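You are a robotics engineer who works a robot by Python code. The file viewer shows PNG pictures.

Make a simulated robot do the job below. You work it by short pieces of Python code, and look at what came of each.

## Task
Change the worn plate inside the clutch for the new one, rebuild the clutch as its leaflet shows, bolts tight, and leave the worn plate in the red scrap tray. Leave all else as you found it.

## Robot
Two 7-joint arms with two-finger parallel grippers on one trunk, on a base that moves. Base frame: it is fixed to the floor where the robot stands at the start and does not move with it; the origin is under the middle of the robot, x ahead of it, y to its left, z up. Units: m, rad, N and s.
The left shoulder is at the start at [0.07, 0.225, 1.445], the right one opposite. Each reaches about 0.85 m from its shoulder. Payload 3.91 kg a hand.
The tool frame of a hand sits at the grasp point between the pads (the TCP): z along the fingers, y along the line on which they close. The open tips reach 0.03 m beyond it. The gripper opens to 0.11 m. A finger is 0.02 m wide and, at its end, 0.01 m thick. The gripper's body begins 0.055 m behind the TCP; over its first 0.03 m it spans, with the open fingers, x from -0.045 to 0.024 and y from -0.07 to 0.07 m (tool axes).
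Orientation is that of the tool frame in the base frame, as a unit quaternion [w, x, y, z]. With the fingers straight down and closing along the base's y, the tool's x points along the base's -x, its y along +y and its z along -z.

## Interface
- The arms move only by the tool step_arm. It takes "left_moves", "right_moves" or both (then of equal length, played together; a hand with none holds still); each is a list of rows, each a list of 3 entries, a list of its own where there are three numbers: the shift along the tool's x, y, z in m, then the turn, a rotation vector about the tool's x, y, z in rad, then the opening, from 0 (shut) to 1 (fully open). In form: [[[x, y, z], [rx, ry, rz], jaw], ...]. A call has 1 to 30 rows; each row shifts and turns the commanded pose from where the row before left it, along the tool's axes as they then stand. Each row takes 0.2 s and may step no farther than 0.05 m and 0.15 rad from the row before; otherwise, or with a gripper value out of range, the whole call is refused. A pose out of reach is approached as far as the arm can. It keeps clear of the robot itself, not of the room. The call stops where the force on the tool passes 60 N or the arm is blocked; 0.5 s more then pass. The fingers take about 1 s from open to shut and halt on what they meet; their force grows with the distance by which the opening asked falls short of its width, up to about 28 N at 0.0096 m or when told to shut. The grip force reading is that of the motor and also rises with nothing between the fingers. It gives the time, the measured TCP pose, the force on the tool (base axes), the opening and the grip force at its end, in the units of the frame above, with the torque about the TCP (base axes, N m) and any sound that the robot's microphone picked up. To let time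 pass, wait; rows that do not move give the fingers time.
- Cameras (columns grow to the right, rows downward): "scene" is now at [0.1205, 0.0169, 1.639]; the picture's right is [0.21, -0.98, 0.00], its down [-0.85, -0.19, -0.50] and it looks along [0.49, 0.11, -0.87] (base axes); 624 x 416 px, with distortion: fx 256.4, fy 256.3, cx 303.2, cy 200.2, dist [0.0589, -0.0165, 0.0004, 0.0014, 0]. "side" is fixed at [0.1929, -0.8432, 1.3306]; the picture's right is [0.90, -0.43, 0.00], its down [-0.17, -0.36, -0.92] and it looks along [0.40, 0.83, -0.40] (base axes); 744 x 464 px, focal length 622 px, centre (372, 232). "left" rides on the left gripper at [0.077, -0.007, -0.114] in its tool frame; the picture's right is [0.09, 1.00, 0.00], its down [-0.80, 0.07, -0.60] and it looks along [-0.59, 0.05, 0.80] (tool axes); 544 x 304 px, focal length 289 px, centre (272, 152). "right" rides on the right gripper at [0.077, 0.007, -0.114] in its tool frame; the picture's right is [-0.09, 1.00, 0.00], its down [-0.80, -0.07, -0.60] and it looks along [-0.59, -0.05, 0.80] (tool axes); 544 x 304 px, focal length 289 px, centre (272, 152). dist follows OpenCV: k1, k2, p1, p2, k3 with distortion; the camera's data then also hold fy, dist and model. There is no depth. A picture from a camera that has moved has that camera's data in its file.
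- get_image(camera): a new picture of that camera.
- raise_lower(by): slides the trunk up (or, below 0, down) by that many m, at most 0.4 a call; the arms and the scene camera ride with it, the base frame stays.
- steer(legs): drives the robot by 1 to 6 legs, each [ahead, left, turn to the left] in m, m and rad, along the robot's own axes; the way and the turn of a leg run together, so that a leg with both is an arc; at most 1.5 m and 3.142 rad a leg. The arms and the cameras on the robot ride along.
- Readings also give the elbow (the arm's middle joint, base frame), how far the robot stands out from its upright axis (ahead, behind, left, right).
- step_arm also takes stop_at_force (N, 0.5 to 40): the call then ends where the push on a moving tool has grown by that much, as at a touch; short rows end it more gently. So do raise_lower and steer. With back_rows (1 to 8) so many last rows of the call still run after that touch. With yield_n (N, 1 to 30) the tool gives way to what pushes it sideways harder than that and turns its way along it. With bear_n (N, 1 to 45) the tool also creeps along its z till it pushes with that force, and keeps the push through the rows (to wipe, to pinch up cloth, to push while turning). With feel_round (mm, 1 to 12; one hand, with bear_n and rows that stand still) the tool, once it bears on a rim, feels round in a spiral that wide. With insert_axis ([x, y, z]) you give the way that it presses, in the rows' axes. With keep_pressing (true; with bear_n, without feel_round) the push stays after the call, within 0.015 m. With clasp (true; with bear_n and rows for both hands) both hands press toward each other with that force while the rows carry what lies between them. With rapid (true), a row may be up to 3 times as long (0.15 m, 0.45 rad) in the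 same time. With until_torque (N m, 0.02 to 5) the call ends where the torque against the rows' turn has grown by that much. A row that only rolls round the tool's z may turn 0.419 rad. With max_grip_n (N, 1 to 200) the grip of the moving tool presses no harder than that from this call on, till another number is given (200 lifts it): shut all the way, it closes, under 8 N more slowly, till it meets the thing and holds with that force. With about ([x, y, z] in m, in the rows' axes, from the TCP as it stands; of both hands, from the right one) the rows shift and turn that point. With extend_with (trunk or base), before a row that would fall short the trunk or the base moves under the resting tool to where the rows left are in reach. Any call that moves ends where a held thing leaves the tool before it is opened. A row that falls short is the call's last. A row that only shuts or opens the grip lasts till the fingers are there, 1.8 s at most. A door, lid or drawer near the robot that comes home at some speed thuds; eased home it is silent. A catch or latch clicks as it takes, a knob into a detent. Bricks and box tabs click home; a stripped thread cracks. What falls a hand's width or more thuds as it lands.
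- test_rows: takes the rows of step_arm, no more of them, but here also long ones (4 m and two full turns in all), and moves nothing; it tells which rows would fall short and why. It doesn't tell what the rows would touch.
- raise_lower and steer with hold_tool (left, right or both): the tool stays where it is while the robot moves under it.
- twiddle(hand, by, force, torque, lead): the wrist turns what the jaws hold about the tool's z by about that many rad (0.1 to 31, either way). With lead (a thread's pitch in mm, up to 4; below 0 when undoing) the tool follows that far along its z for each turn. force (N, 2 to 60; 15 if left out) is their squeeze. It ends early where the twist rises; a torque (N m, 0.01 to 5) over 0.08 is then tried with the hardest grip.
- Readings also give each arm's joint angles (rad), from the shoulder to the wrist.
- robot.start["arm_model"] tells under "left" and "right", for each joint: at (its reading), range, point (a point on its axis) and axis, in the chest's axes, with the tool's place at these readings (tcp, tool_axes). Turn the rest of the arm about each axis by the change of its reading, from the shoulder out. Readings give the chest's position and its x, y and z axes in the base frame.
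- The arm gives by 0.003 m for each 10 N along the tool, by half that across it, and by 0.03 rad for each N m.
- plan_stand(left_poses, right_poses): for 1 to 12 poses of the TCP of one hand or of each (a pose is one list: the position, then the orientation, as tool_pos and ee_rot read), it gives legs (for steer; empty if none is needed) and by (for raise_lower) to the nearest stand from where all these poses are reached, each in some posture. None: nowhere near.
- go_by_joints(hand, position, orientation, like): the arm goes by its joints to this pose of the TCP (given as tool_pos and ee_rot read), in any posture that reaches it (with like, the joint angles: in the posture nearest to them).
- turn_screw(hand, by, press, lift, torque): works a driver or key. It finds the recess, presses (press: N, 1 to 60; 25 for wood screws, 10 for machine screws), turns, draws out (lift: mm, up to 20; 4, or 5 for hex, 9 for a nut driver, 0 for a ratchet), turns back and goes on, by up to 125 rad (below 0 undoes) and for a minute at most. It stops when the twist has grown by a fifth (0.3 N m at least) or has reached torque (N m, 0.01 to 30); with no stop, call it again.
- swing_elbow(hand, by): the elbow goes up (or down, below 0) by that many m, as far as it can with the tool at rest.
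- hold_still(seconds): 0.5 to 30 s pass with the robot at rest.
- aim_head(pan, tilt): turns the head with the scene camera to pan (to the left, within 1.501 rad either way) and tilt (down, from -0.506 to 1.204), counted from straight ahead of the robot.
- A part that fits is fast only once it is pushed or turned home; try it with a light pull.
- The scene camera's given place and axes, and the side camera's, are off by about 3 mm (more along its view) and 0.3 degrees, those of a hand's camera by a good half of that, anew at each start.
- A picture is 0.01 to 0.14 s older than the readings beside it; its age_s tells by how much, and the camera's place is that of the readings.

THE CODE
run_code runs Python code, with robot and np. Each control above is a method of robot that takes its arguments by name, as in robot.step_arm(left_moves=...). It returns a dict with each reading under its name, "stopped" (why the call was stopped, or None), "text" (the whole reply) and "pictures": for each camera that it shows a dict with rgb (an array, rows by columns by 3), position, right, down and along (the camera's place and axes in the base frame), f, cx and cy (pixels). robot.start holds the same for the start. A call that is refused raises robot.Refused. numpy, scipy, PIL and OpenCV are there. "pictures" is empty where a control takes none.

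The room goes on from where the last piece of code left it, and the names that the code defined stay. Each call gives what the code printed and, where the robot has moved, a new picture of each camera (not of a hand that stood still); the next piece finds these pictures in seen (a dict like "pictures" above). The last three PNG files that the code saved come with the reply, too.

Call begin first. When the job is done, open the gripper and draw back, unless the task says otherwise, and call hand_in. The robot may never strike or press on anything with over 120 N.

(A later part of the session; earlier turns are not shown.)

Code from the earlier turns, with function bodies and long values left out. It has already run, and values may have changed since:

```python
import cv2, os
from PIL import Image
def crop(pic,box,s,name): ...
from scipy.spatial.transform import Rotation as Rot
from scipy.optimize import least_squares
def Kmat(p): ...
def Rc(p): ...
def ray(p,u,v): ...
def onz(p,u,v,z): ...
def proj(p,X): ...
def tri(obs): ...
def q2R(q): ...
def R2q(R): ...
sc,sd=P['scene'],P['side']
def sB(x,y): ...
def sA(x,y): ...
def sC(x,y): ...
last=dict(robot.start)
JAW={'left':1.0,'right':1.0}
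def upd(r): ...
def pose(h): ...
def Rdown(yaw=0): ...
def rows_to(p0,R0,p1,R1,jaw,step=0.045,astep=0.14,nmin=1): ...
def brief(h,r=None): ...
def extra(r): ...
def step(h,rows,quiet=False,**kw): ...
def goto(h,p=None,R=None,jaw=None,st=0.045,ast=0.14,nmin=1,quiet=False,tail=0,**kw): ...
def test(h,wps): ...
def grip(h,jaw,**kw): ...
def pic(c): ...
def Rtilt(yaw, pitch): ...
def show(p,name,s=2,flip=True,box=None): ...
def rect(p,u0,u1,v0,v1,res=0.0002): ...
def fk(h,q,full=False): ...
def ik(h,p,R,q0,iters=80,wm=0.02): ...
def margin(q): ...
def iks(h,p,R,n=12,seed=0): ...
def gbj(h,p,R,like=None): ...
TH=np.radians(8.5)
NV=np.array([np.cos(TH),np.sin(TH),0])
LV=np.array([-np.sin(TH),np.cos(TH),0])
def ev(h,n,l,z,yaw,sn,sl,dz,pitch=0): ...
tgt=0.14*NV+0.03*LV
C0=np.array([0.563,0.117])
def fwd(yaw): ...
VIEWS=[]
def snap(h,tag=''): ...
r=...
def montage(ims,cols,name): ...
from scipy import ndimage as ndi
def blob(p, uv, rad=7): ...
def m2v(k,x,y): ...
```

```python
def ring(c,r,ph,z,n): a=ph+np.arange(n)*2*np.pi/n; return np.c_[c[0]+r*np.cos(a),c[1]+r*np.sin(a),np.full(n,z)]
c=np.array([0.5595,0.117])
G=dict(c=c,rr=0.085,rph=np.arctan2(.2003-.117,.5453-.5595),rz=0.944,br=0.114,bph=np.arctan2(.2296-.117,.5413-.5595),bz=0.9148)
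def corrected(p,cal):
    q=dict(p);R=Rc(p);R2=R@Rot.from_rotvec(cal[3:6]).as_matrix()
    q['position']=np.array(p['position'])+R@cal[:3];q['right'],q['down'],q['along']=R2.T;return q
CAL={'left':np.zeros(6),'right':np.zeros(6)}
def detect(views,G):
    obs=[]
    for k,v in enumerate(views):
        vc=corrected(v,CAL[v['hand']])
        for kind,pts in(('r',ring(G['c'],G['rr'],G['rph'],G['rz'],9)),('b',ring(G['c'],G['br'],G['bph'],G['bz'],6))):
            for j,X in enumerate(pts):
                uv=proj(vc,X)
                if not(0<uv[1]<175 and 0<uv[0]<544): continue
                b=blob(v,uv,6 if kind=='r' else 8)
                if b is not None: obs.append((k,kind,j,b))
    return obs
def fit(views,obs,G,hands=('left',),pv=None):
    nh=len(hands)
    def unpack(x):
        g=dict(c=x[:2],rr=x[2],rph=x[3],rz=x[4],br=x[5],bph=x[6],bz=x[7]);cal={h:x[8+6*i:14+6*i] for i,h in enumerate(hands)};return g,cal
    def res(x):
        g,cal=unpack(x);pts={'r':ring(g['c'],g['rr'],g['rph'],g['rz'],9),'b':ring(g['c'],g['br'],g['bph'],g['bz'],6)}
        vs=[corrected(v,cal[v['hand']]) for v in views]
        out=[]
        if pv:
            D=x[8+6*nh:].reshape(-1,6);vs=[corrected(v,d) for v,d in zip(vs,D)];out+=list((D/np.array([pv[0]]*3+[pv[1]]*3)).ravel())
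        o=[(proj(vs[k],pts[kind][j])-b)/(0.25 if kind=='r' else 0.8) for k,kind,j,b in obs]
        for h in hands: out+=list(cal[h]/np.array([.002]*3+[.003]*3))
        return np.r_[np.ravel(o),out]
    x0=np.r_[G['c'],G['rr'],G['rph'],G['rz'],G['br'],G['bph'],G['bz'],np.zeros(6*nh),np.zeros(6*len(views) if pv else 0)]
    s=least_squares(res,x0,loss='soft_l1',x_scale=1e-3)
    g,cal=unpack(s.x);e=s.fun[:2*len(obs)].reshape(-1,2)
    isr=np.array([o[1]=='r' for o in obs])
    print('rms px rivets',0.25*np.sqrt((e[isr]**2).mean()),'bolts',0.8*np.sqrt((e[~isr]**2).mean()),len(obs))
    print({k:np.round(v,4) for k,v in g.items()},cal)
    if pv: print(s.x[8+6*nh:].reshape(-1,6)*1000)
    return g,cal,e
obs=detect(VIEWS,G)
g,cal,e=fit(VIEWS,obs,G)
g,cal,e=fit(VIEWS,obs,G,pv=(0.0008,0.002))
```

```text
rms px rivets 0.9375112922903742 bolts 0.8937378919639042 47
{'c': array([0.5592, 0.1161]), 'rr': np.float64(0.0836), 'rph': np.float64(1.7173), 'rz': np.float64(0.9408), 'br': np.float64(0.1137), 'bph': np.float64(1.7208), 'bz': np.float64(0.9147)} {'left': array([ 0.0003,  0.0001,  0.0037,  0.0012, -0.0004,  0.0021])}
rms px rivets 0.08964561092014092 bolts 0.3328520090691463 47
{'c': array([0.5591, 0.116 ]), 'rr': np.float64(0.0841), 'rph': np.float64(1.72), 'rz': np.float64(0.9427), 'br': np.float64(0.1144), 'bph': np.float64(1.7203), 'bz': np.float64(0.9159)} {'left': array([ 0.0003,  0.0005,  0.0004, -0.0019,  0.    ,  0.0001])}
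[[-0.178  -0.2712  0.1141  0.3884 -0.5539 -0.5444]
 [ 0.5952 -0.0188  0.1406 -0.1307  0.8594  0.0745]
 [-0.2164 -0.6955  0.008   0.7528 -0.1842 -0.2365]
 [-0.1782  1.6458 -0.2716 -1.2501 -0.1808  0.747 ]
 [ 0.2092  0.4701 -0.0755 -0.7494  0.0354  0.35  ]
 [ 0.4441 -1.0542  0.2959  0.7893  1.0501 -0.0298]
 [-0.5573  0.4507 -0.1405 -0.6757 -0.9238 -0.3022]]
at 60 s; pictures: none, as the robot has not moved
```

```python
G=g;CAL['left']=cal['left'];CC=np.array(G['c'])
def locate(v,G=None,verbose=True,prior=(0.001,0.002)):
    G=G or globals()['G']
    vc=corrected(v,CAL[v['hand']]);ob=detect([v],G)
    pts={'r':ring(G['c'],G['rr'],G['rph'],G['rz'],9),'b':ring(G['c'],G['br'],G['bph'],G['bz'],6)}
    ob=[o for o in ob if o[1]=='r']
    def res(d):
        w=corrected(vc,d);return np.r_[np.ravel([(proj(w,pts[k][j])-b)/0.2 for _,k,j,b in ob]),d/np.array([prior[0]]*3+[prior[1]]*3)]
    s=least_squares(res,np.zeros(6),loss='soft_l1',x_scale=1e-3)
    if verbose: print('locate',len(ob),s.x*1000,'rms',0.2*np.sqrt((s.fun[:-6]**2).mean()) if ob else None)
    return corrected(vc,s.x)
def circ(c,r,z,n=90): return ring(c,r,0,z,n)
def overlay(p,box,s,items,name=None):
    x0,y0,x1,y1=[int(b) for b in box];x0=max(x0,0);y0=max(y0,0)
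    o=cv2.resize(np.ascontiguousarray(p['rgb'][y0:y1,x0:x1]),None,fx=s,fy=s,interpolation=cv2.INTER_CUBIC)
    cols=[(255,0,0),(0,255,0),(255,255,0),(0,255,255),(255,0,255),(255,128,0),(255,255,255)]
    for i,X in enumerate(items):
        uv=np.atleast_2d(proj(p,X));uv=(uv-[x0,y0]+.5)*s-.5
        for u,v in uv:
            if abs(u)<1e4 and abs(v)<1e4: cv2.circle(o,(int(round(u)),int(round(v))),1 if len(uv)>10 else 2,cols[i%7],-1)
    if name: Image.fromarray(o).save(name)
    return o
LV_=[locate(v) for v in VIEWS]
items=[circ(CC,.017,.970),circ(CC,.026,.951),circ(CC,.097,.941,200),circ(CC,.101,.934,200),circ(CC,.101,.908,200),circ(CC,.128,.908,200),circ(CC,.004,.981,12)]
overlay(LV_[1],(130,0,400,190),5,items,'a.png');overlay(LV_[5],(130,0,400,190),5,items,'b.png')
overlay(sd,(240,160,420,290),7,items,'c.png')
```

```text
locate 5 [-0.1485 -0.3077  0.1282  0.2847 -0.7017 -0.5796] rms 0.05020860845741185
locate 5 [ 0.6656 -0.0662  0.2155 -0.2789  0.5795 -0.0173] rms 0.08612893920192721
locate 5 [-0.2648 -0.8203  0.0682  0.3352 -0.0253 -0.1183] rms 0.07329379687031445
locate 6 [-0.2276  1.7429 -0.2928 -0.9188 -0.029   0.8225] rms 0.06989824214805608
locate 6 [ 0.249   0.5578 -0.1299 -0.4471 -0.1294  0.3784] rms 0.09871778918900777
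locate 4 [ 0.5049 -1.155   0.3268  0.4616  0.856  -0.1059] rms 0.1117492842571609
locate 6 [-0.6135  0.488  -0.1537 -0.556  -0.7293 -0.2553] rms 0.10524673961714133
at 60 s; pictures: a.png, b.png, c.png
```

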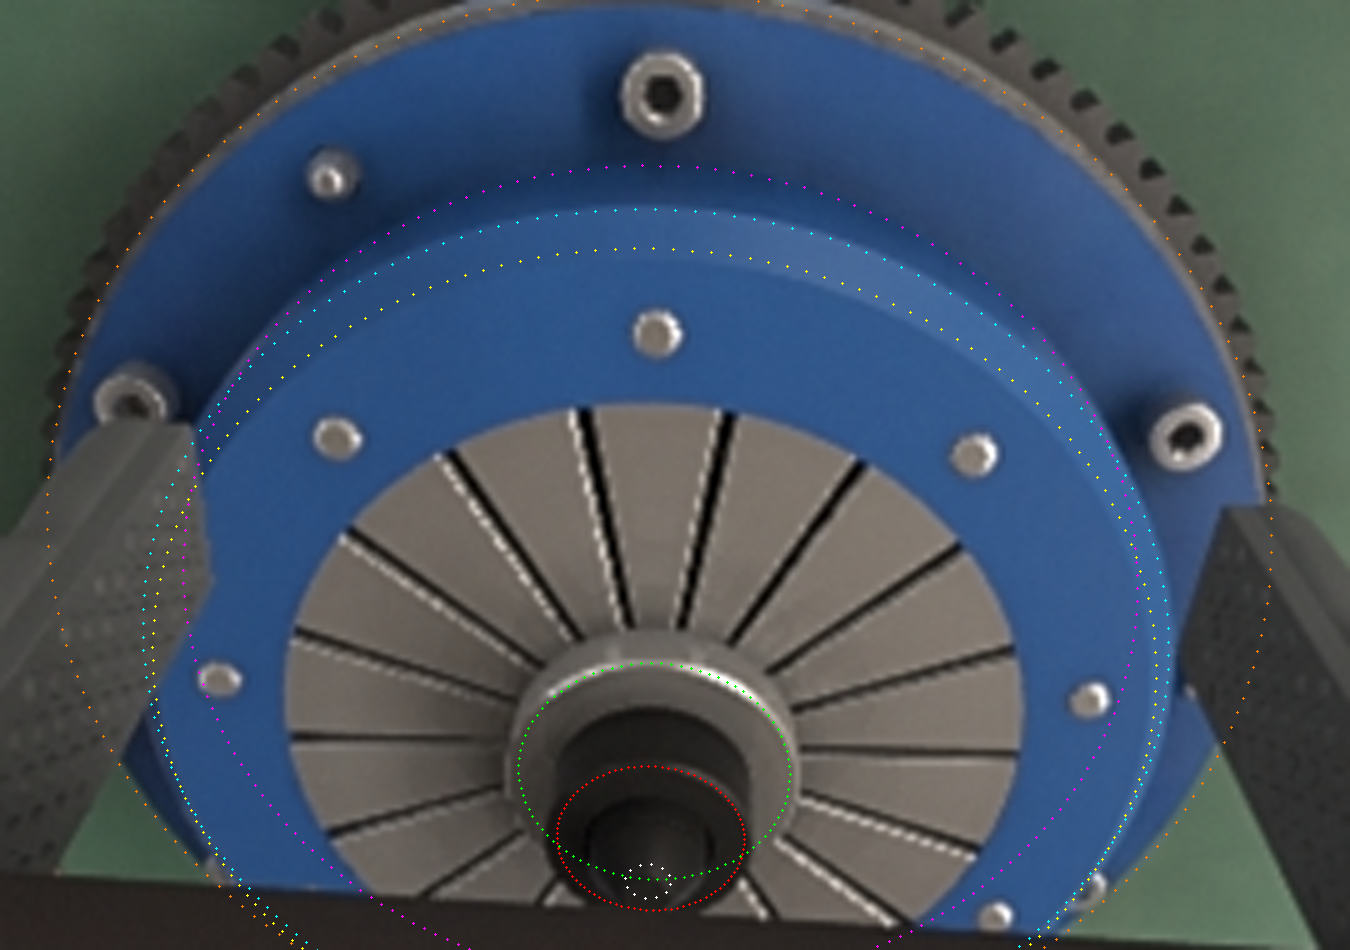

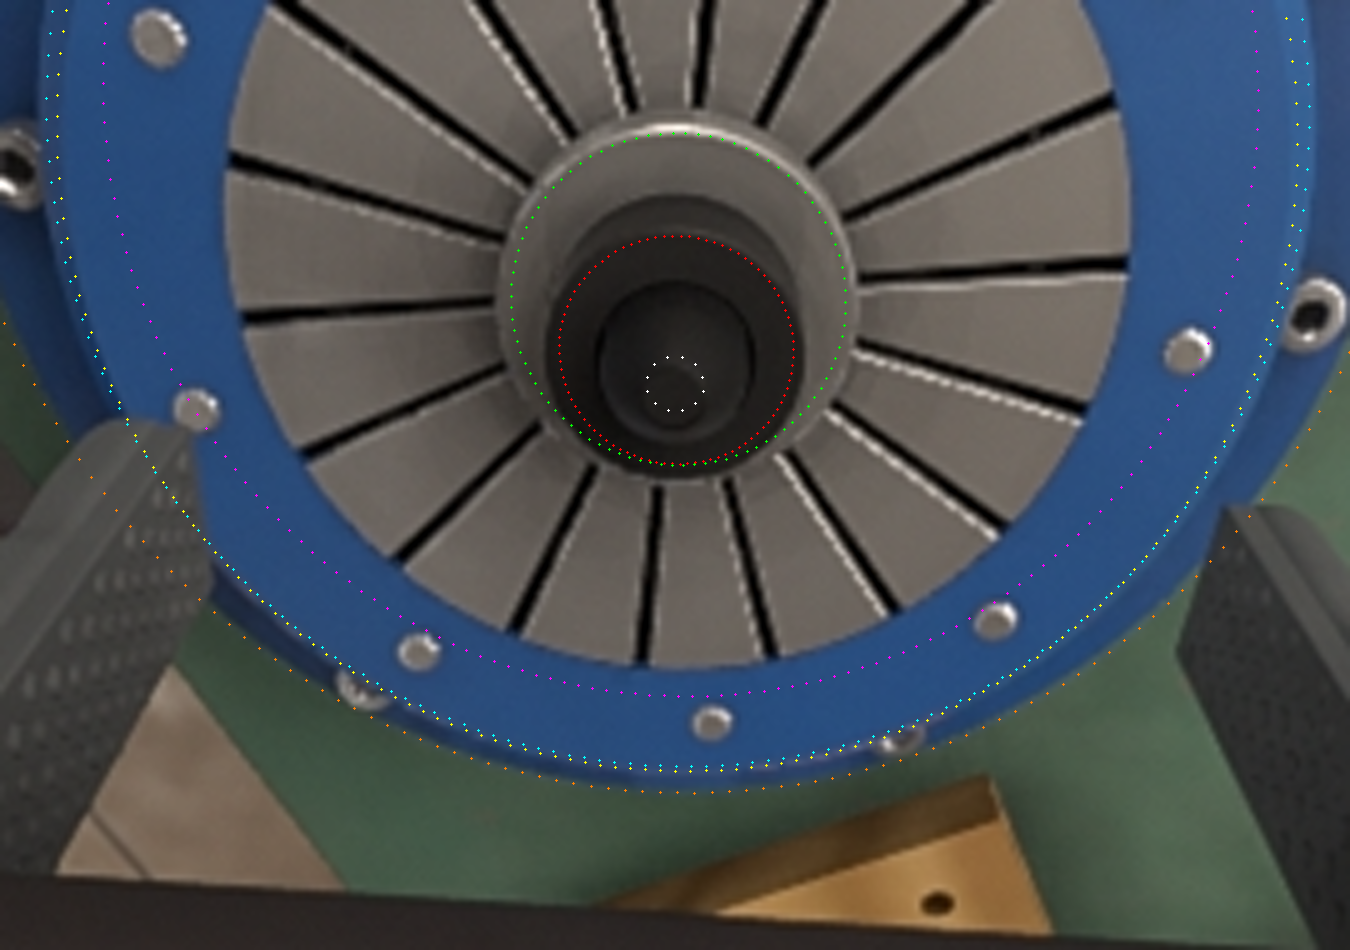

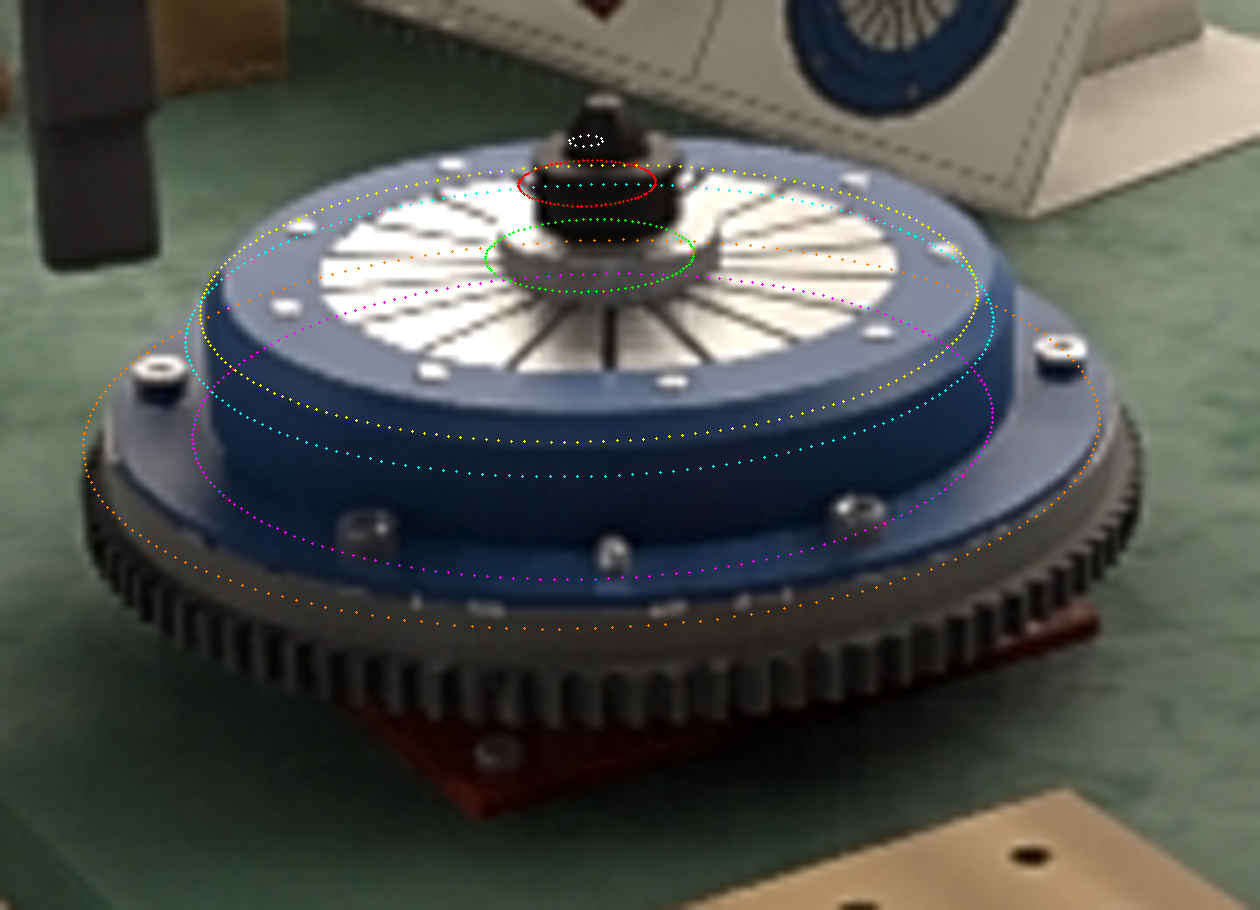

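```python
YB=np.radians(-60)
goto('left',[CC[0],CC[1],1.03],Rdown(YB),jaw=0.55)
r=goto('left',[CC[0],CC[1],0.985],Rdown(YB),st=0.015,stop_at_force=8)
v=snap('left');w=locate(v)
overlay(w,(130,0,420,200),4,[circ(CC,.018,.972),circ(CC,.028,.950)],'a.png')
```

```text
left t 61.3 p [0.5618 0.1132 1.0318] z-axis [-0.0045  0.0003 -1.    ] yaw -60.0 F [0.3, 0.2, 0.4] T [-0.01, -0.01, -0.02] w 0.0605 ff 0.1 stop: None
   >> left joints allow a turn about the tool's z of: [5.061, -1.396]
left t 63.7 p [0.5582 0.1165 0.9825] z-axis [-0.0027 -0.0007 -1.    ] yaw -59.8 F [0.6, -0.2, -0.2] T [0.03, 0.01, -0.01] w 0.0605 ff 0.0 stop: None
   >> left joints allow a turn about the tool's z of: [5.061, -1.571]
locate 3 [-0.1022 -0.3303  0.      0.4355 -0.3137  0.6561] rms 0.13138744844533679
at 64 s; pictures: scene, left, side, a.png
```

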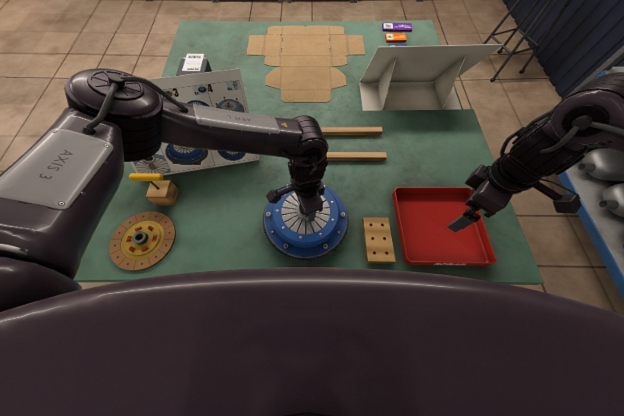

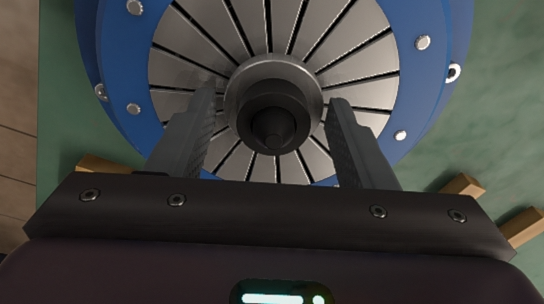

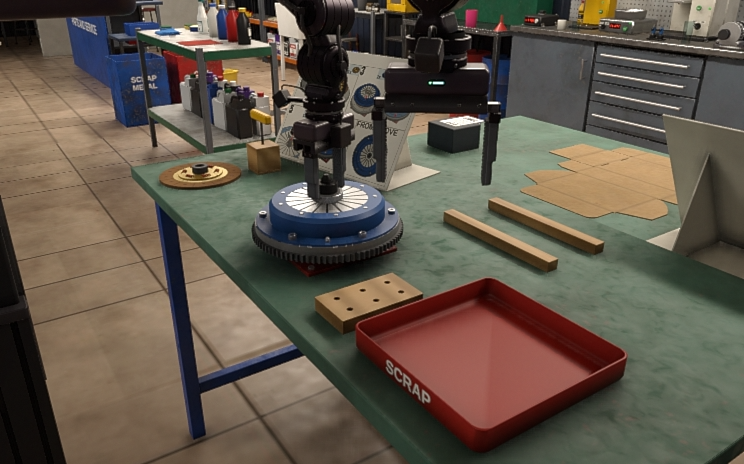

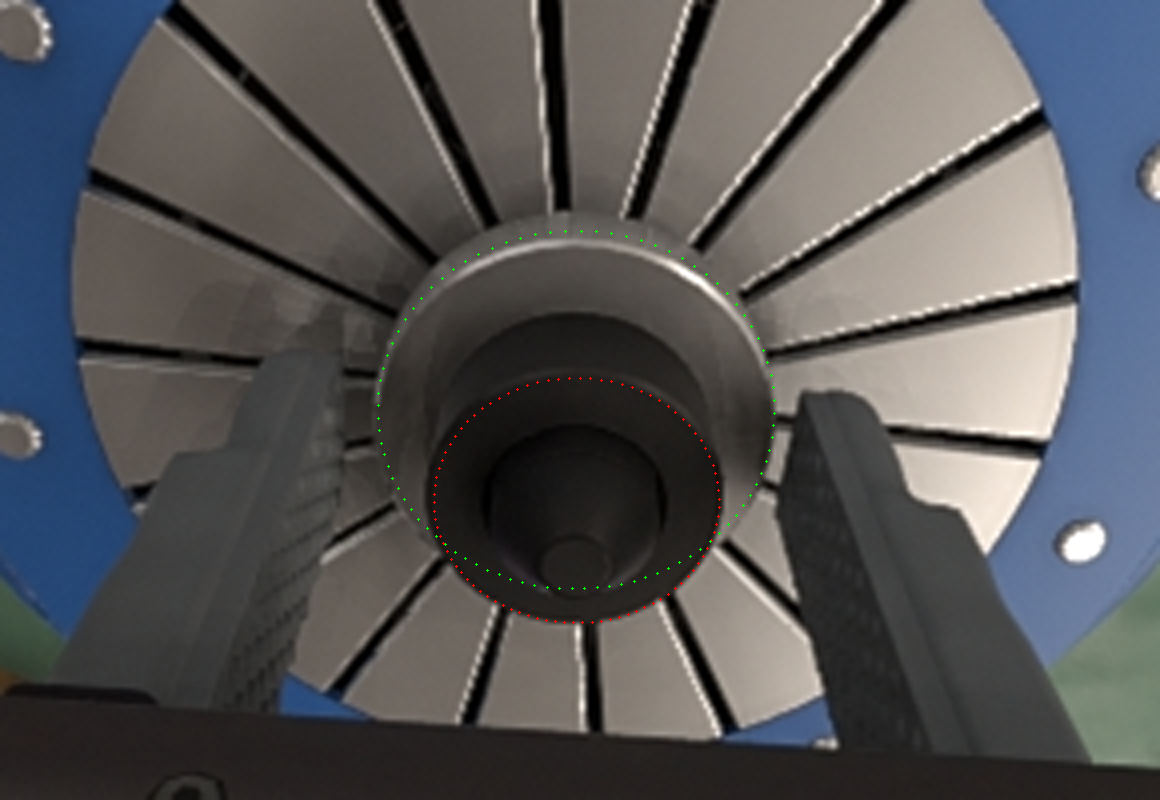

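```python
for i in range(6):
    r=upd(robot.hold_still(seconds=0.5));p=pic('left');p=dict(p);p['hand']='left'
    w=locate(p,verbose=False)
    print(last['left_tool_pos'],last['left_ee_rot'],p['position'],w['position'],last['left_joint angles'],last['chest position'])
```

```text
[0.5583, 0.1165, 0.9827] [-0.001, 0.5, 0.866, -0.002] [0.5141 0.1786 1.0974] [0.5146 0.1784 1.097 ] [1.377, 0.105, -2.0, 1.391, -1.094, -0.112, 1.674] [0.1379, 0.0589, 1.4471]
[0.5583, 0.1165, 0.9827] [-0.001, 0.5, 0.866, -0.002] [0.5141 0.1786 1.0974] [0.5147 0.1784 1.097 ] [1.377, 0.105, -2.0, 1.391, -1.094, -0.112, 1.674] [0.1379, 0.0589, 1.4471]
[0.5583, 0.1164, 0.9827] [-0.001, 0.5, 0.866, -0.001] [0.5141 0.1786 1.0973] [0.5147 0.1784 1.0971] [1.377, 0.105, -2.0, 1.391, -1.094, -0.112, 1.674] [0.1379, 0.0589, 1.4471]
[0.5583, 0.1164, 0.9827] [-0.001, 0.5, 0.866, -0.001] [0.5141 0.1786 1.0973] [0.5146 0.1784 1.097 ] [1.377, 0.105, -2.0, 1.391, -1.094, -0.112, 1.674] [0.1379, 0.0589, 1.4471]
[0.5583, 0.1164, 0.9827] [-0.001, 0.5, 0.866, -0.001] [0.5141 0.1786 1.0973] [0.5147 0.1784 1.0971] [1.377, 0.105, -2.0, 1.391, -1.094, -0.112, 1.674] [0.1379, 0.0589, 1.4471]
[0.5583, 0.1165, 0.9827] [-0.001, 0.5, 0.866, -0.001] [0.5141 0.1786 1.0973] [0.5147 0.1784 1.0971] [1.377, 0.105, -2.0, 1.391, -1.094, -0.112, 1.674] [0.1379, 0.0589, 1.4471]
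at 67 s; pictures: scene, side
```

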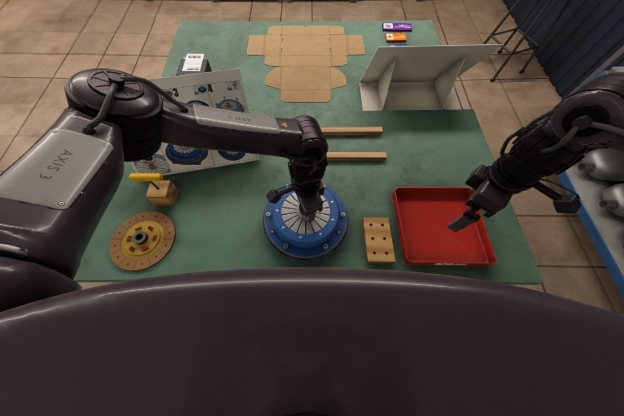

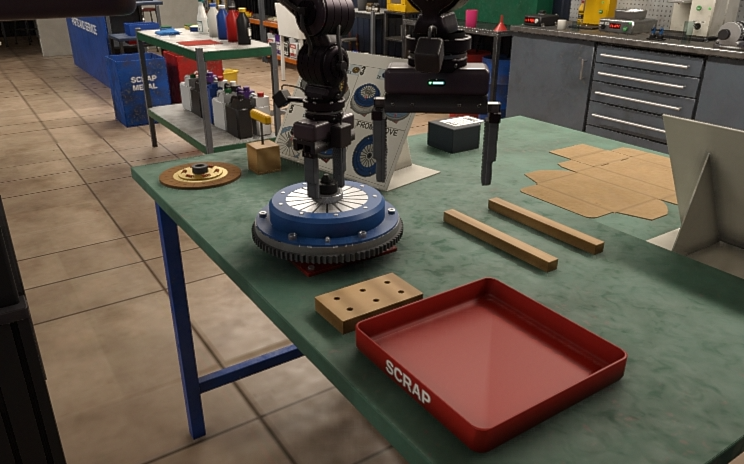

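```python
EST={h:None for h in('left','right')}
def mpose(h): return np.array(last[h+'_tool_pos'],float),q2R(last[h+'_ee_rot'])
def pose(h):
    if EST[h] is None: return mpose(h)
    return EST[h][0].copy(),EST[h][1].copy()
def play(p,R,rows):
    for s,t,j in rows: p=p+R@np.array(s);R=R@Rot.from_rotvec(t).as_matrix()
    return p,R
def blend(h,pred,K=0.3):
    m,Rm=mpose(h);p,R=pred;rv=Rot.from_matrix(R.T@Rm).as_rotvec()
    if np.linalg.norm(m-p)>0.0045 or np.linalg.norm(rv)>0.025: EST[h]=(m,Rm)
    else: EST[h]=(p+K*(m-p),R@Rot.from_rotvec(0.5*rv).as_matrix())
def brief(h,r=None):
    r=r or last
    p,R=mpose(h)
    print(h,'t',last.get('time'),'p',p,'est',pose(h)[0],'tilt',R[:2,2].round(3),'yaw %.1f'%np.degrees(np.arctan2(-R[1,0],-R[0,0])),'F',last[h+'_force'],'T',last[h+'_ft_torque'],'w',last[h+'_gripper_width'],'ff',last[h+'_finger_force'],'stop:',r.get('stopped'))
def extra(r):
    keys=('time','left_tool','left_ee','left_f','left_g','left_j','left_e','right_tool','right_ee','right_f','right_g','right_j','right_e','trunk travel','robot x','stands out','chest','head pan','left joints allow','right joints allow')
    for l in r['text'].split('\n'):
        if l.strip() and not l.startswith(keys): print('   >>',l)
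def step(h,rows,quiet=False,**kw):
    rows=[[[float(x) for x in s],[float(x) for x in t],float(j)] for s,t,j in rows]
    pred=play(*pose(h),rows)
    r=upd(robot.step_arm(**{h+'_moves':rows},**kw)); JAW[h]=rows[-1][2]
    moved=any(np.abs(s).max()>0 or np.abs(t).max()>0 for s,t,j in rows)
    if r['stopped'] or 'out of reach' in r['text'] or any(k in kw for k in('bear_n','yield_n','about')): EST[h]=mpose(h)
    else: blend(h,pred,0.3 if moved else 0.1)
    if not quiet or r['stopped'] or 'out of reach' in r['text']: brief(h,r); extra(r)
    return r
def setest(h,p,R): EST[h]=(np.array(p,float),R)
def up(h,dz,**kw):
    p,R=pose(h);return goto(h,p+np.array([0,0,dz]),R,**kw)
F0=np.array(last['left_force'])
grip('left',0.0)
r=up('left',0.012,st=0.004,stop_at_force=15,tail=3)
if not r['stopped']: r=up('left',0.05,st=0.01,stop_at_force=15,tail=3)
```

```text
left t 68.4 p [0.5585 0.1164 0.9828] est [0.5583 0.1165 0.9827] tilt [ 0.001 -0.005] yaw -59.9 F [1.0, -0.1, 1.9] T [0.03, -0.07, 0.01] w 0.0553 ff 27.8 stop: None
   >> left_mean force: [0.25, 0.22, 0.84]
   >> right_mean force: [-0.05, -0.04, 0.05]
left t 69.5 p [0.5593 0.1166 0.9887] est [0.5593 0.1166 0.9887] tilt [-0.    -0.004] yaw -59.9 F [-1.4, 1.1, 1.8] T [0.05, -0.08, 0.0] w 0.0375 ff 27.6 stop: stopped in row 3 (left hand): the held thing left the tool; the commanded pose is now the measured one
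   >> stopped in row 3 (left hand): the held thing left the tool; the commanded pose is now the measured one
at 69 s; pictures: scene, left, side
```

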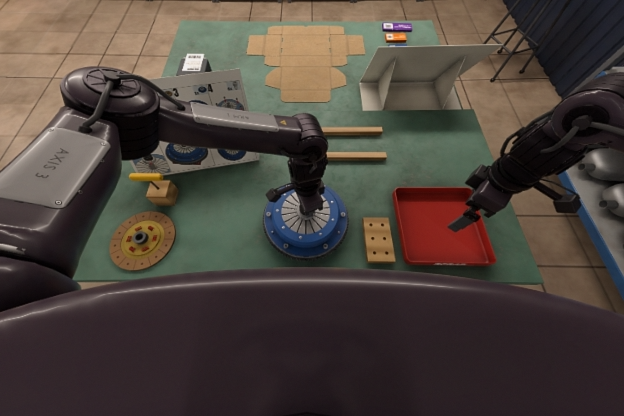

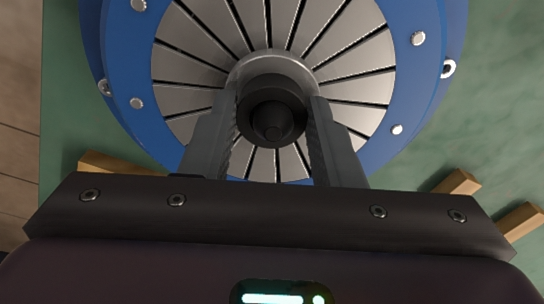

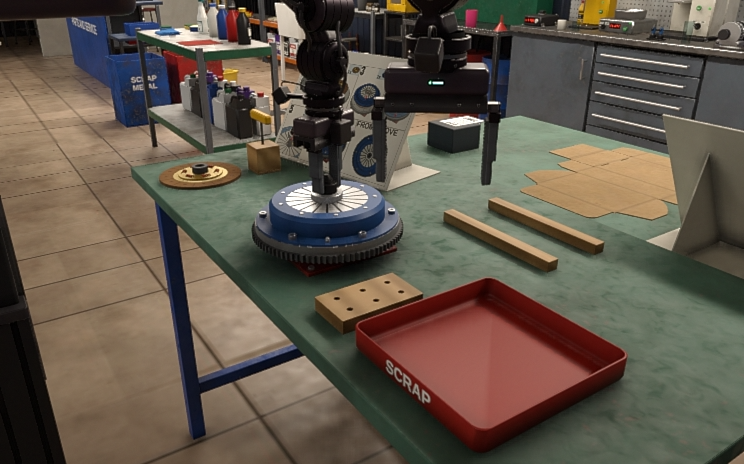

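```python
ZBEAR=pose('left')[0][2]
r=up('left',0.012,st=0.004,stop_at_force=15,tail=3)
if not r['stopped']: r=up('left',0.055,st=0.01,stop_at_force=15,tail=3)
```

```text
left t 70.8 p [0.5589 0.1178 1.0027] est [0.5592 0.117  1.0013] tilt [-0.    -0.004] yaw -59.9 F [0.3, 0.3, -1.6] T [0.01, -0.02, 0.03] w 0.0374 ff 27.5 stop: None
   >> left_mean force: [0.07, -0.31, -2.13]
   >> right_mean force: [0.11, 0.3, 0.43]
left t 73.8 p [0.5591 0.1159 1.0583] est [0.5592 0.1166 1.0569] tilt [-0.    -0.004] yaw -59.9 F [-0.1, -0.4, -1.7] T [-0.02, 0.0, 0.01] w 0.0374 ff 28.0 stop: None
   >> left_mean force: [-0.05, 0.04, -1.79]
   >> right_mean force: [0.42, 0.07, 0.19]
at 74 s; pictures: scene, left, side
```

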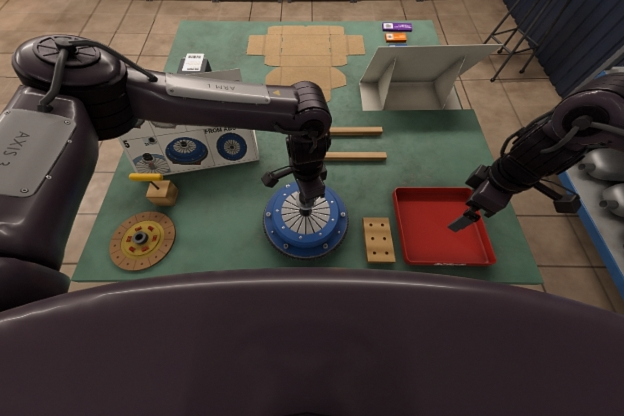

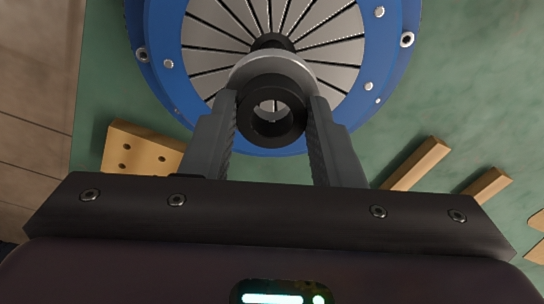

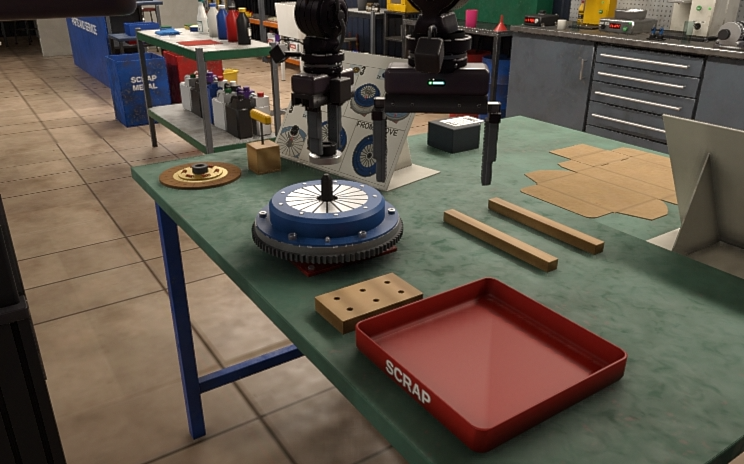

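```python
def extra(r,mean=None):
    keys=('time','left_tool','left_ee','left_f','left_g','left_j','left_e','right_tool','right_ee','right_f','right_g','right_j','right_e','trunk travel','robot x','stands out','chest','head pan','left joints allow','right joints allow')
    o=[l for l in r['text'].split('\n') if l.strip() and not l.startswith(keys) and not (r.get('stopped') and l.strip()==r['stopped'].strip())]
    if o: print('   >>',' | '.join(o))
PB=np.array([0.50,0.37])
goto('left',[PB[0],PB[1],1.05],Rdown(YB))
goto('left',[PB[0],PB[1],0.915],Rdown(YB),st=0.03)
r=up('left',-0.03,st=0.002,stop_at_force=4)
```

```text
left t 75.6 p [0.5    0.3716 1.0502] est [0.5    0.3705 1.0501] tilt [-0.    -0.004] yaw -59.9 F [-0.4, 0.9, -2.5] T [0.01, -0.01, 0.01] w 0.0374 ff 28.0 stop: None
left t 77.1 p [0.4985 0.3697 0.9148] est [0.4995 0.3699 0.9149] tilt [-0.    -0.004] yaw -59.9 F [-0.1, 1.3, -1.9] T [-0.04, -0.02, 0.0] w 0.0374 ff 28.5 stop: None
left t 80.0 p [0.4996 0.3705 0.8971] est [0.4996 0.3705 0.8971] tilt [-0.002 -0.003] yaw -59.9 F [-0.1, 0.2, -2.8] T [-0.02, -0.02, 0.01] w 0.0374 ff 28.1 stop: stopped in row 12 (left hand): the force on the tool changed by as much as was asked; the commanded pose now lies on the row's line, as far along as the tool got
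at 80 s; pictures: scene, left, side
```

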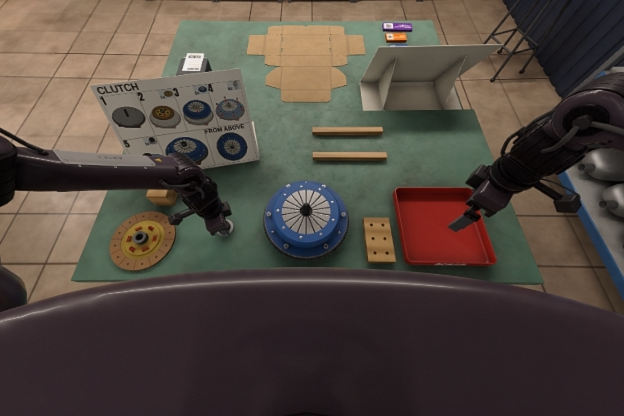

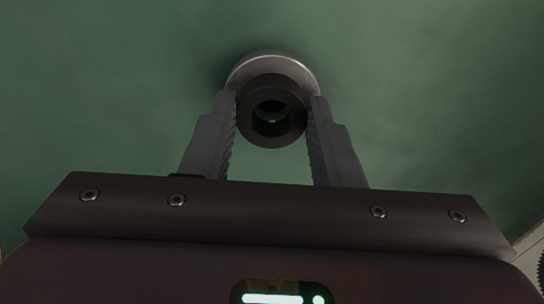

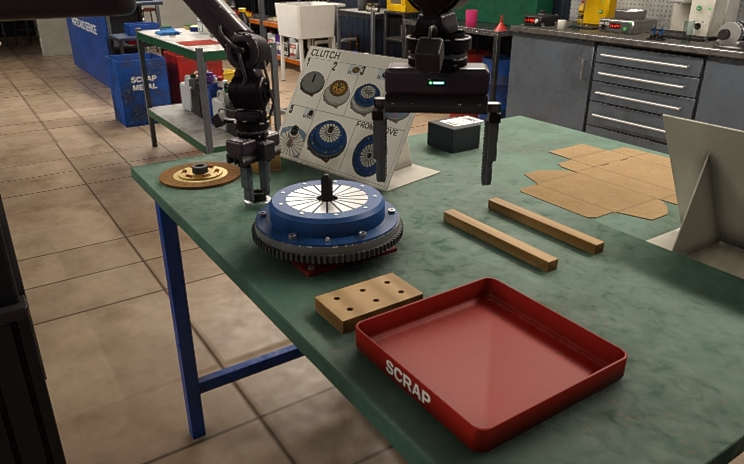

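```python
up('left',-0.0008,tail=3)
grip('left',0.6)
up('left',0.17,st=0.03)
KEY0=np.array([0.585,0.592])
KV=[]
for yaw,d,z in[(40,0.12,1.07),(5,0.10,1.07),(-40,0.05,1.07),(-82,0.0,1.07)]:
    y=np.radians(yaw);pt=np.r_[KEY0,z]-d*fwd(y)
    r=goto('left',pt,Rdown(y),jaw=1.0);KV.append(corrected(snap('left'),CAL['left']));print(last['left_joint angles'])
montage([cv2.resize(v['rgb'][:190,110:430],None,fx=2.2,fy=2.2,interpolation=cv2.INTER_CUBIC) for v in KV],2,'a.png')
```

```text
left t 80.8 p [0.4986 0.3699 0.9003] est [0.4993 0.3703 0.8975] tilt [-0.001 -0.002] yaw -59.9 F [-0.8, -0.1, -1.4] T [0.04, 0.02, 0.02] w 0.0374 ff 27.4 stop: None
   >> left_mean force: [-0.29, 0.13, -1.93] | right_mean force: [-0.16, 0.45, 0.32]
left t 81.8 p [0.4994 0.3701 0.8998] est [0.4993 0.3703 0.8977] tilt [-0.002 -0.003] yaw -59.9 F [0.2, 1.2, -1.0] T [0.0, -0.02, -0.01] w 0.0663 ff 0.0 stop: None
   >> left_mean force: [-0.03, 0.03, -0.87] | right_mean force: [0.12, 0.11, 0.36]
left t 84.2 p [0.4993 0.37   1.0683] est [0.4993 0.3702 1.0679] tilt [-0.003 -0.001] yaw -59.9 F [-0.4, -0.6, 0.4] T [0.01, -0.01, 0.01] w 0.0663 ff 0.0 stop: None
left t 87.5 p [0.4933 0.514  1.0706] est [0.4931 0.5146 1.0702] tilt [ 0.004 -0.001] yaw 39.8 F [0.5, -0.1, 0.3] T [-0.01, -0.02, -0.04] w 0.11 ff 0.0 stop: None
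[1.566, 1.262, -1.932, 1.737, -1.203, -0.065, 2.576]
left t 90.2 p [0.4844 0.583  1.0718] est [0.4851 0.5832 1.0705] tilt [-0.002  0.002] yaw 5.0 F [0.0, -0.2, -0.6] T [-0.02, 0.0, -0.04] w 0.11 ff 0.0 stop: None
[1.639, 1.312, -2.018, 1.581, -1.19, 0.012, 1.775]
left t 92.4 p [0.5464 0.6224 1.0714] est [0.5466 0.6236 1.0704] tilt [-0.001 -0.002] yaw -40.2 F [-0.1, -0.6, 0.4] T [0.01, -0.03, -0.03] w 0.11 ff 0.1 stop: None
[1.651, 1.08, -2.11, 1.216, -1.136, 0.195, 0.887]
left t 94.7 p [0.5856 0.5921 1.0695] est [0.5852 0.592  1.0699] tilt [-0.     0.003] yaw -82.1 F [0.6, -0.1, -0.5] T [-0.03, 0.0, -0.01] w 0.11 ff 0.1 stop: None
[1.674, 0.937, -2.183, 1.169, -1.094, 0.253, 0.264]
at 95 s; pictures: scene, left, side, a.png
```

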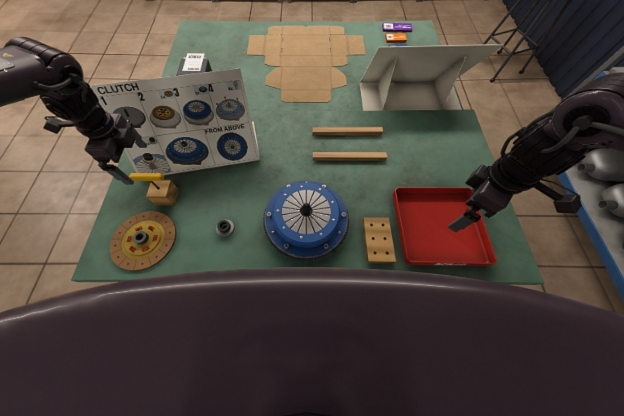

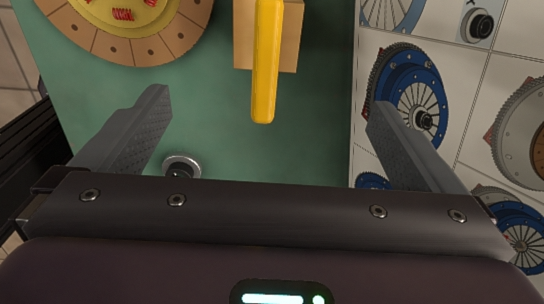

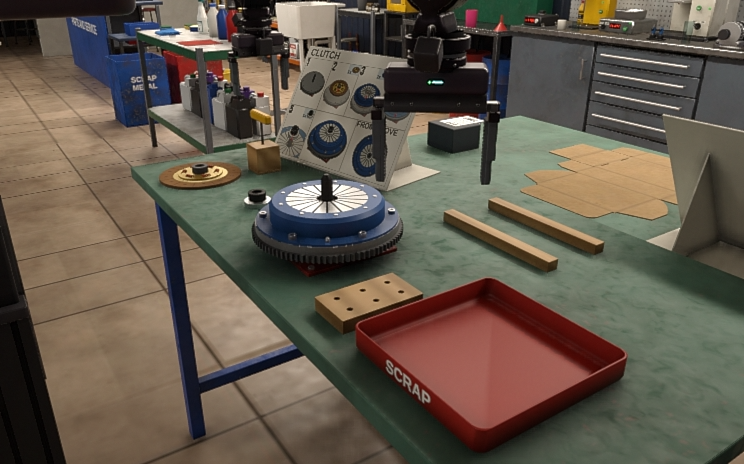

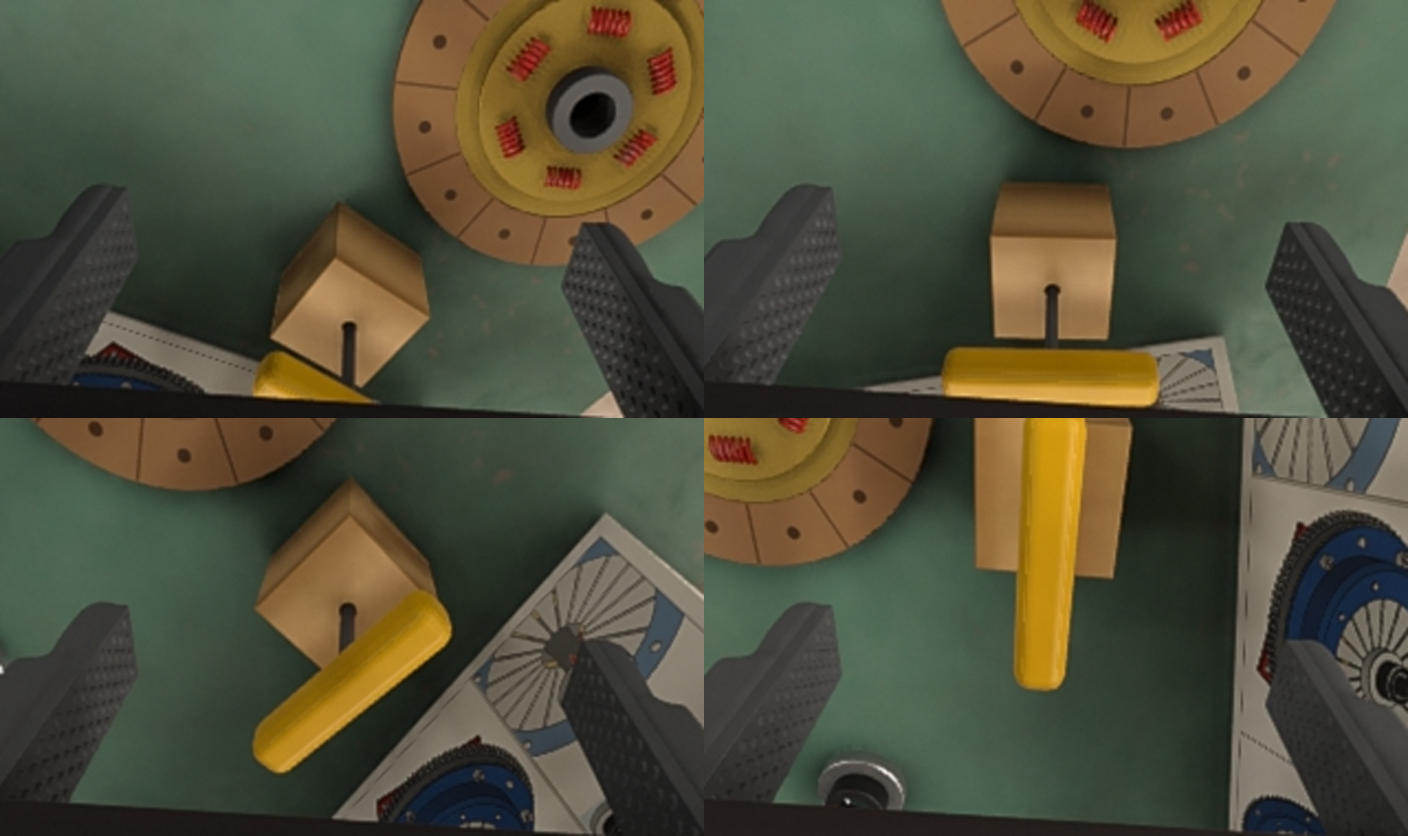

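```python
def k2v(k,x,y): return (KV[k],(x-704*(k%2)+.5)/2.2-.5+110,(y-418*(k//2)+.5)/2.2-.5)
print('hole',tri([k2v(0,349,328),k2v(1,1052,291),k2v(2,348,610)]))
print('corner',tri([k2v(0,337,256),k2v(1,991,237),k2v(2,255,609)]))
print('corner',tri([k2v(0,429,317),k2v(1,1116,238),k2v(2,352,517)]))
print('foot',tri([k2v(0,339,202),k2v(1,1001,183)]),tri([k2v(1,1108,184),k2v(2,351,479)]))
def ymask(p):
    hsv=cv2.cvtColor(p['rgb'],cv2.COLOR_RGB2HSV).astype(int)
    return (hsv[...,0]>=18)&(hsv[...,0]<=28)&(hsv[...,1]>180)&(hsv[...,2]>90)
def boxpts(c,ang,L,W,H):
    a=np.array([np.cos(ang),np.sin(ang),0]);b=np.array([-np.sin(ang),np.cos(ang),0]);o=[]
    t=np.linspace(-1,1,30)[:,None]
    for s1 in(-1,1):
        for s2 in(-1,1):
            o+=[c+t*a*L/2+s1*b*W/2+s2*np.array([0,0,H/2]),c+s1*a*L/2+t[::5]*b*W/2+s2*np.array([0,0,H/2]),c+s1*a*L/2+s2*b*W/2+t[::5]*np.array([0,0,H/2])]
    return np.vstack(o)
print('ends',tri([k2v(1,1159,378),k2v(2,441,607)]),tri([k2v(1,943,376),k2v(2,264,758),k2v(3,1040,686)]))
print('new hub',onz(KV[0],*k2v(0,593,116)[1:],0.875))
```

```text
hole (array([0.5813, 0.5948, 0.9128]), array([0.0009, 0.0014, 0.0006]))
corner (array([0.5559, 0.5606, 0.9124]), array([0.002 , 0.002 , 0.0004]))
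corner (array([0.548 , 0.6204, 0.9108]), array([0.0011, 0.001 , 0.0007]))
foot (array([0.5573, 0.5613, 0.8459]), array([0.0013, 0.0013])) (array([0.5465, 0.6201, 0.852 ]), array([0.0005, 0.0005]))
ends (array([0.5728, 0.64  , 0.9835]), array([0., 0.])) (array([0.5881, 0.5497, 0.984 ]), array([0.0015, 0.0009, 0.0023]))
new hub [0.427  0.6079 0.875 ]
at 95 s; pictures: none, as the robot has not moved
```

```python
KH=np.array([0.5810,0.5948]);KA=np.radians(98.57)
B=boxpts(np.r_[KH,0.981],KA,0.09,0.016,0.02)
sh=np.array([[KH[0],KH[1],z] for z in np.linspace(.912,.97,12)])
montage([overlay(v,(170,0,370,190),3.5,[B,sh]) for v in KV],2,'a.png')
```

```text
at 95 s; pictures: a.png
```

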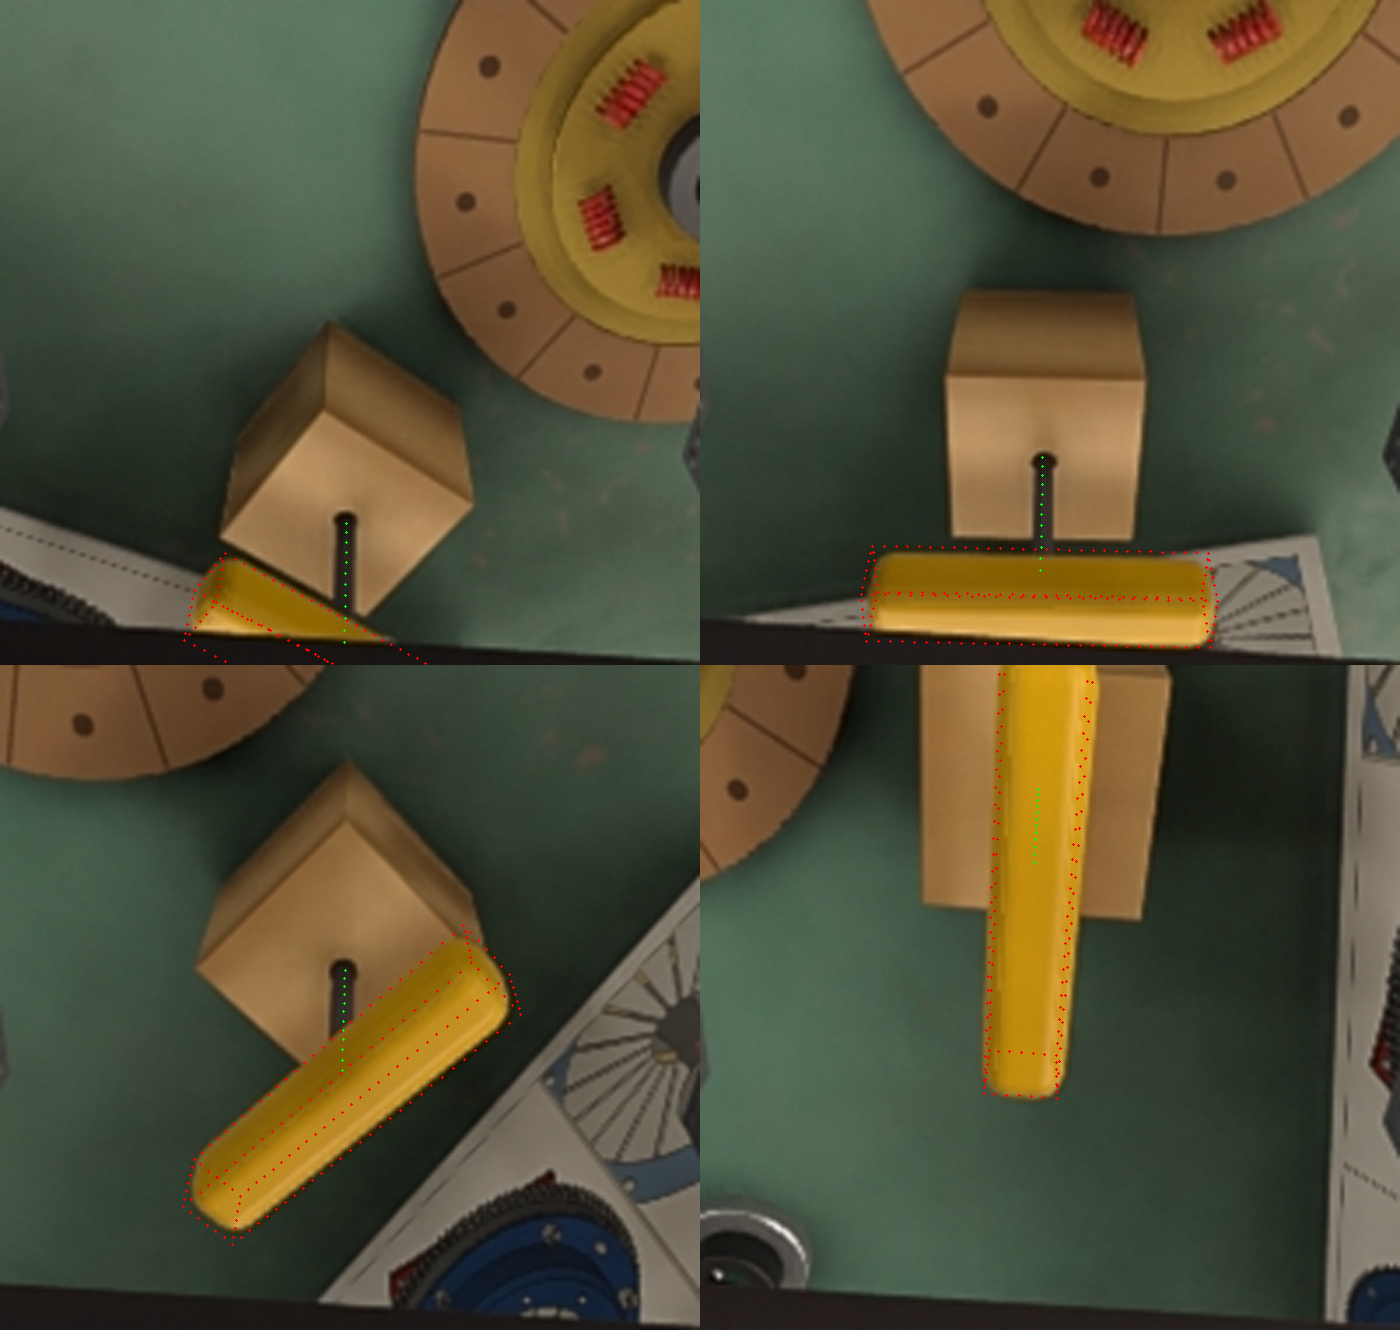

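```python
YK=np.radians(-81.43)
goto('left',[KH[0],KH[1],1.04],Rdown(YK),jaw=0.36)
goto('left',[KH[0],KH[1],0.982],Rdown(YK),st=0.015,stop_at_force=6)
v=corrected(snap('left'),CAL['left'])
B=boxpts(np.r_[KH,0.981],KA,0.09,0.018,0.02)
overlay(v,(150,0,400,200),4,[B,sh],'a.png')
```

```text
left t 96.5 p [0.5824 0.5942 1.0417] est [0.5814 0.5946 1.0405] tilt [0.001 0.002] yaw -81.4 F [-0.2, 0.4, -0.5] T [-0.03, 0.03, 0.0] w 0.0399 ff 0.1 stop: None
left t 99.2 p [0.5825 0.595  0.9819] est [0.5814 0.5949 0.982 ] tilt [0.001 0.002] yaw -81.4 F [-0.3, 1.2, 0.4] T [-0.02, -0.01, 0.02] w 0.0399 ff 0.1 stop: None
at 100 s; pictures: scene, left, side, a.png
```

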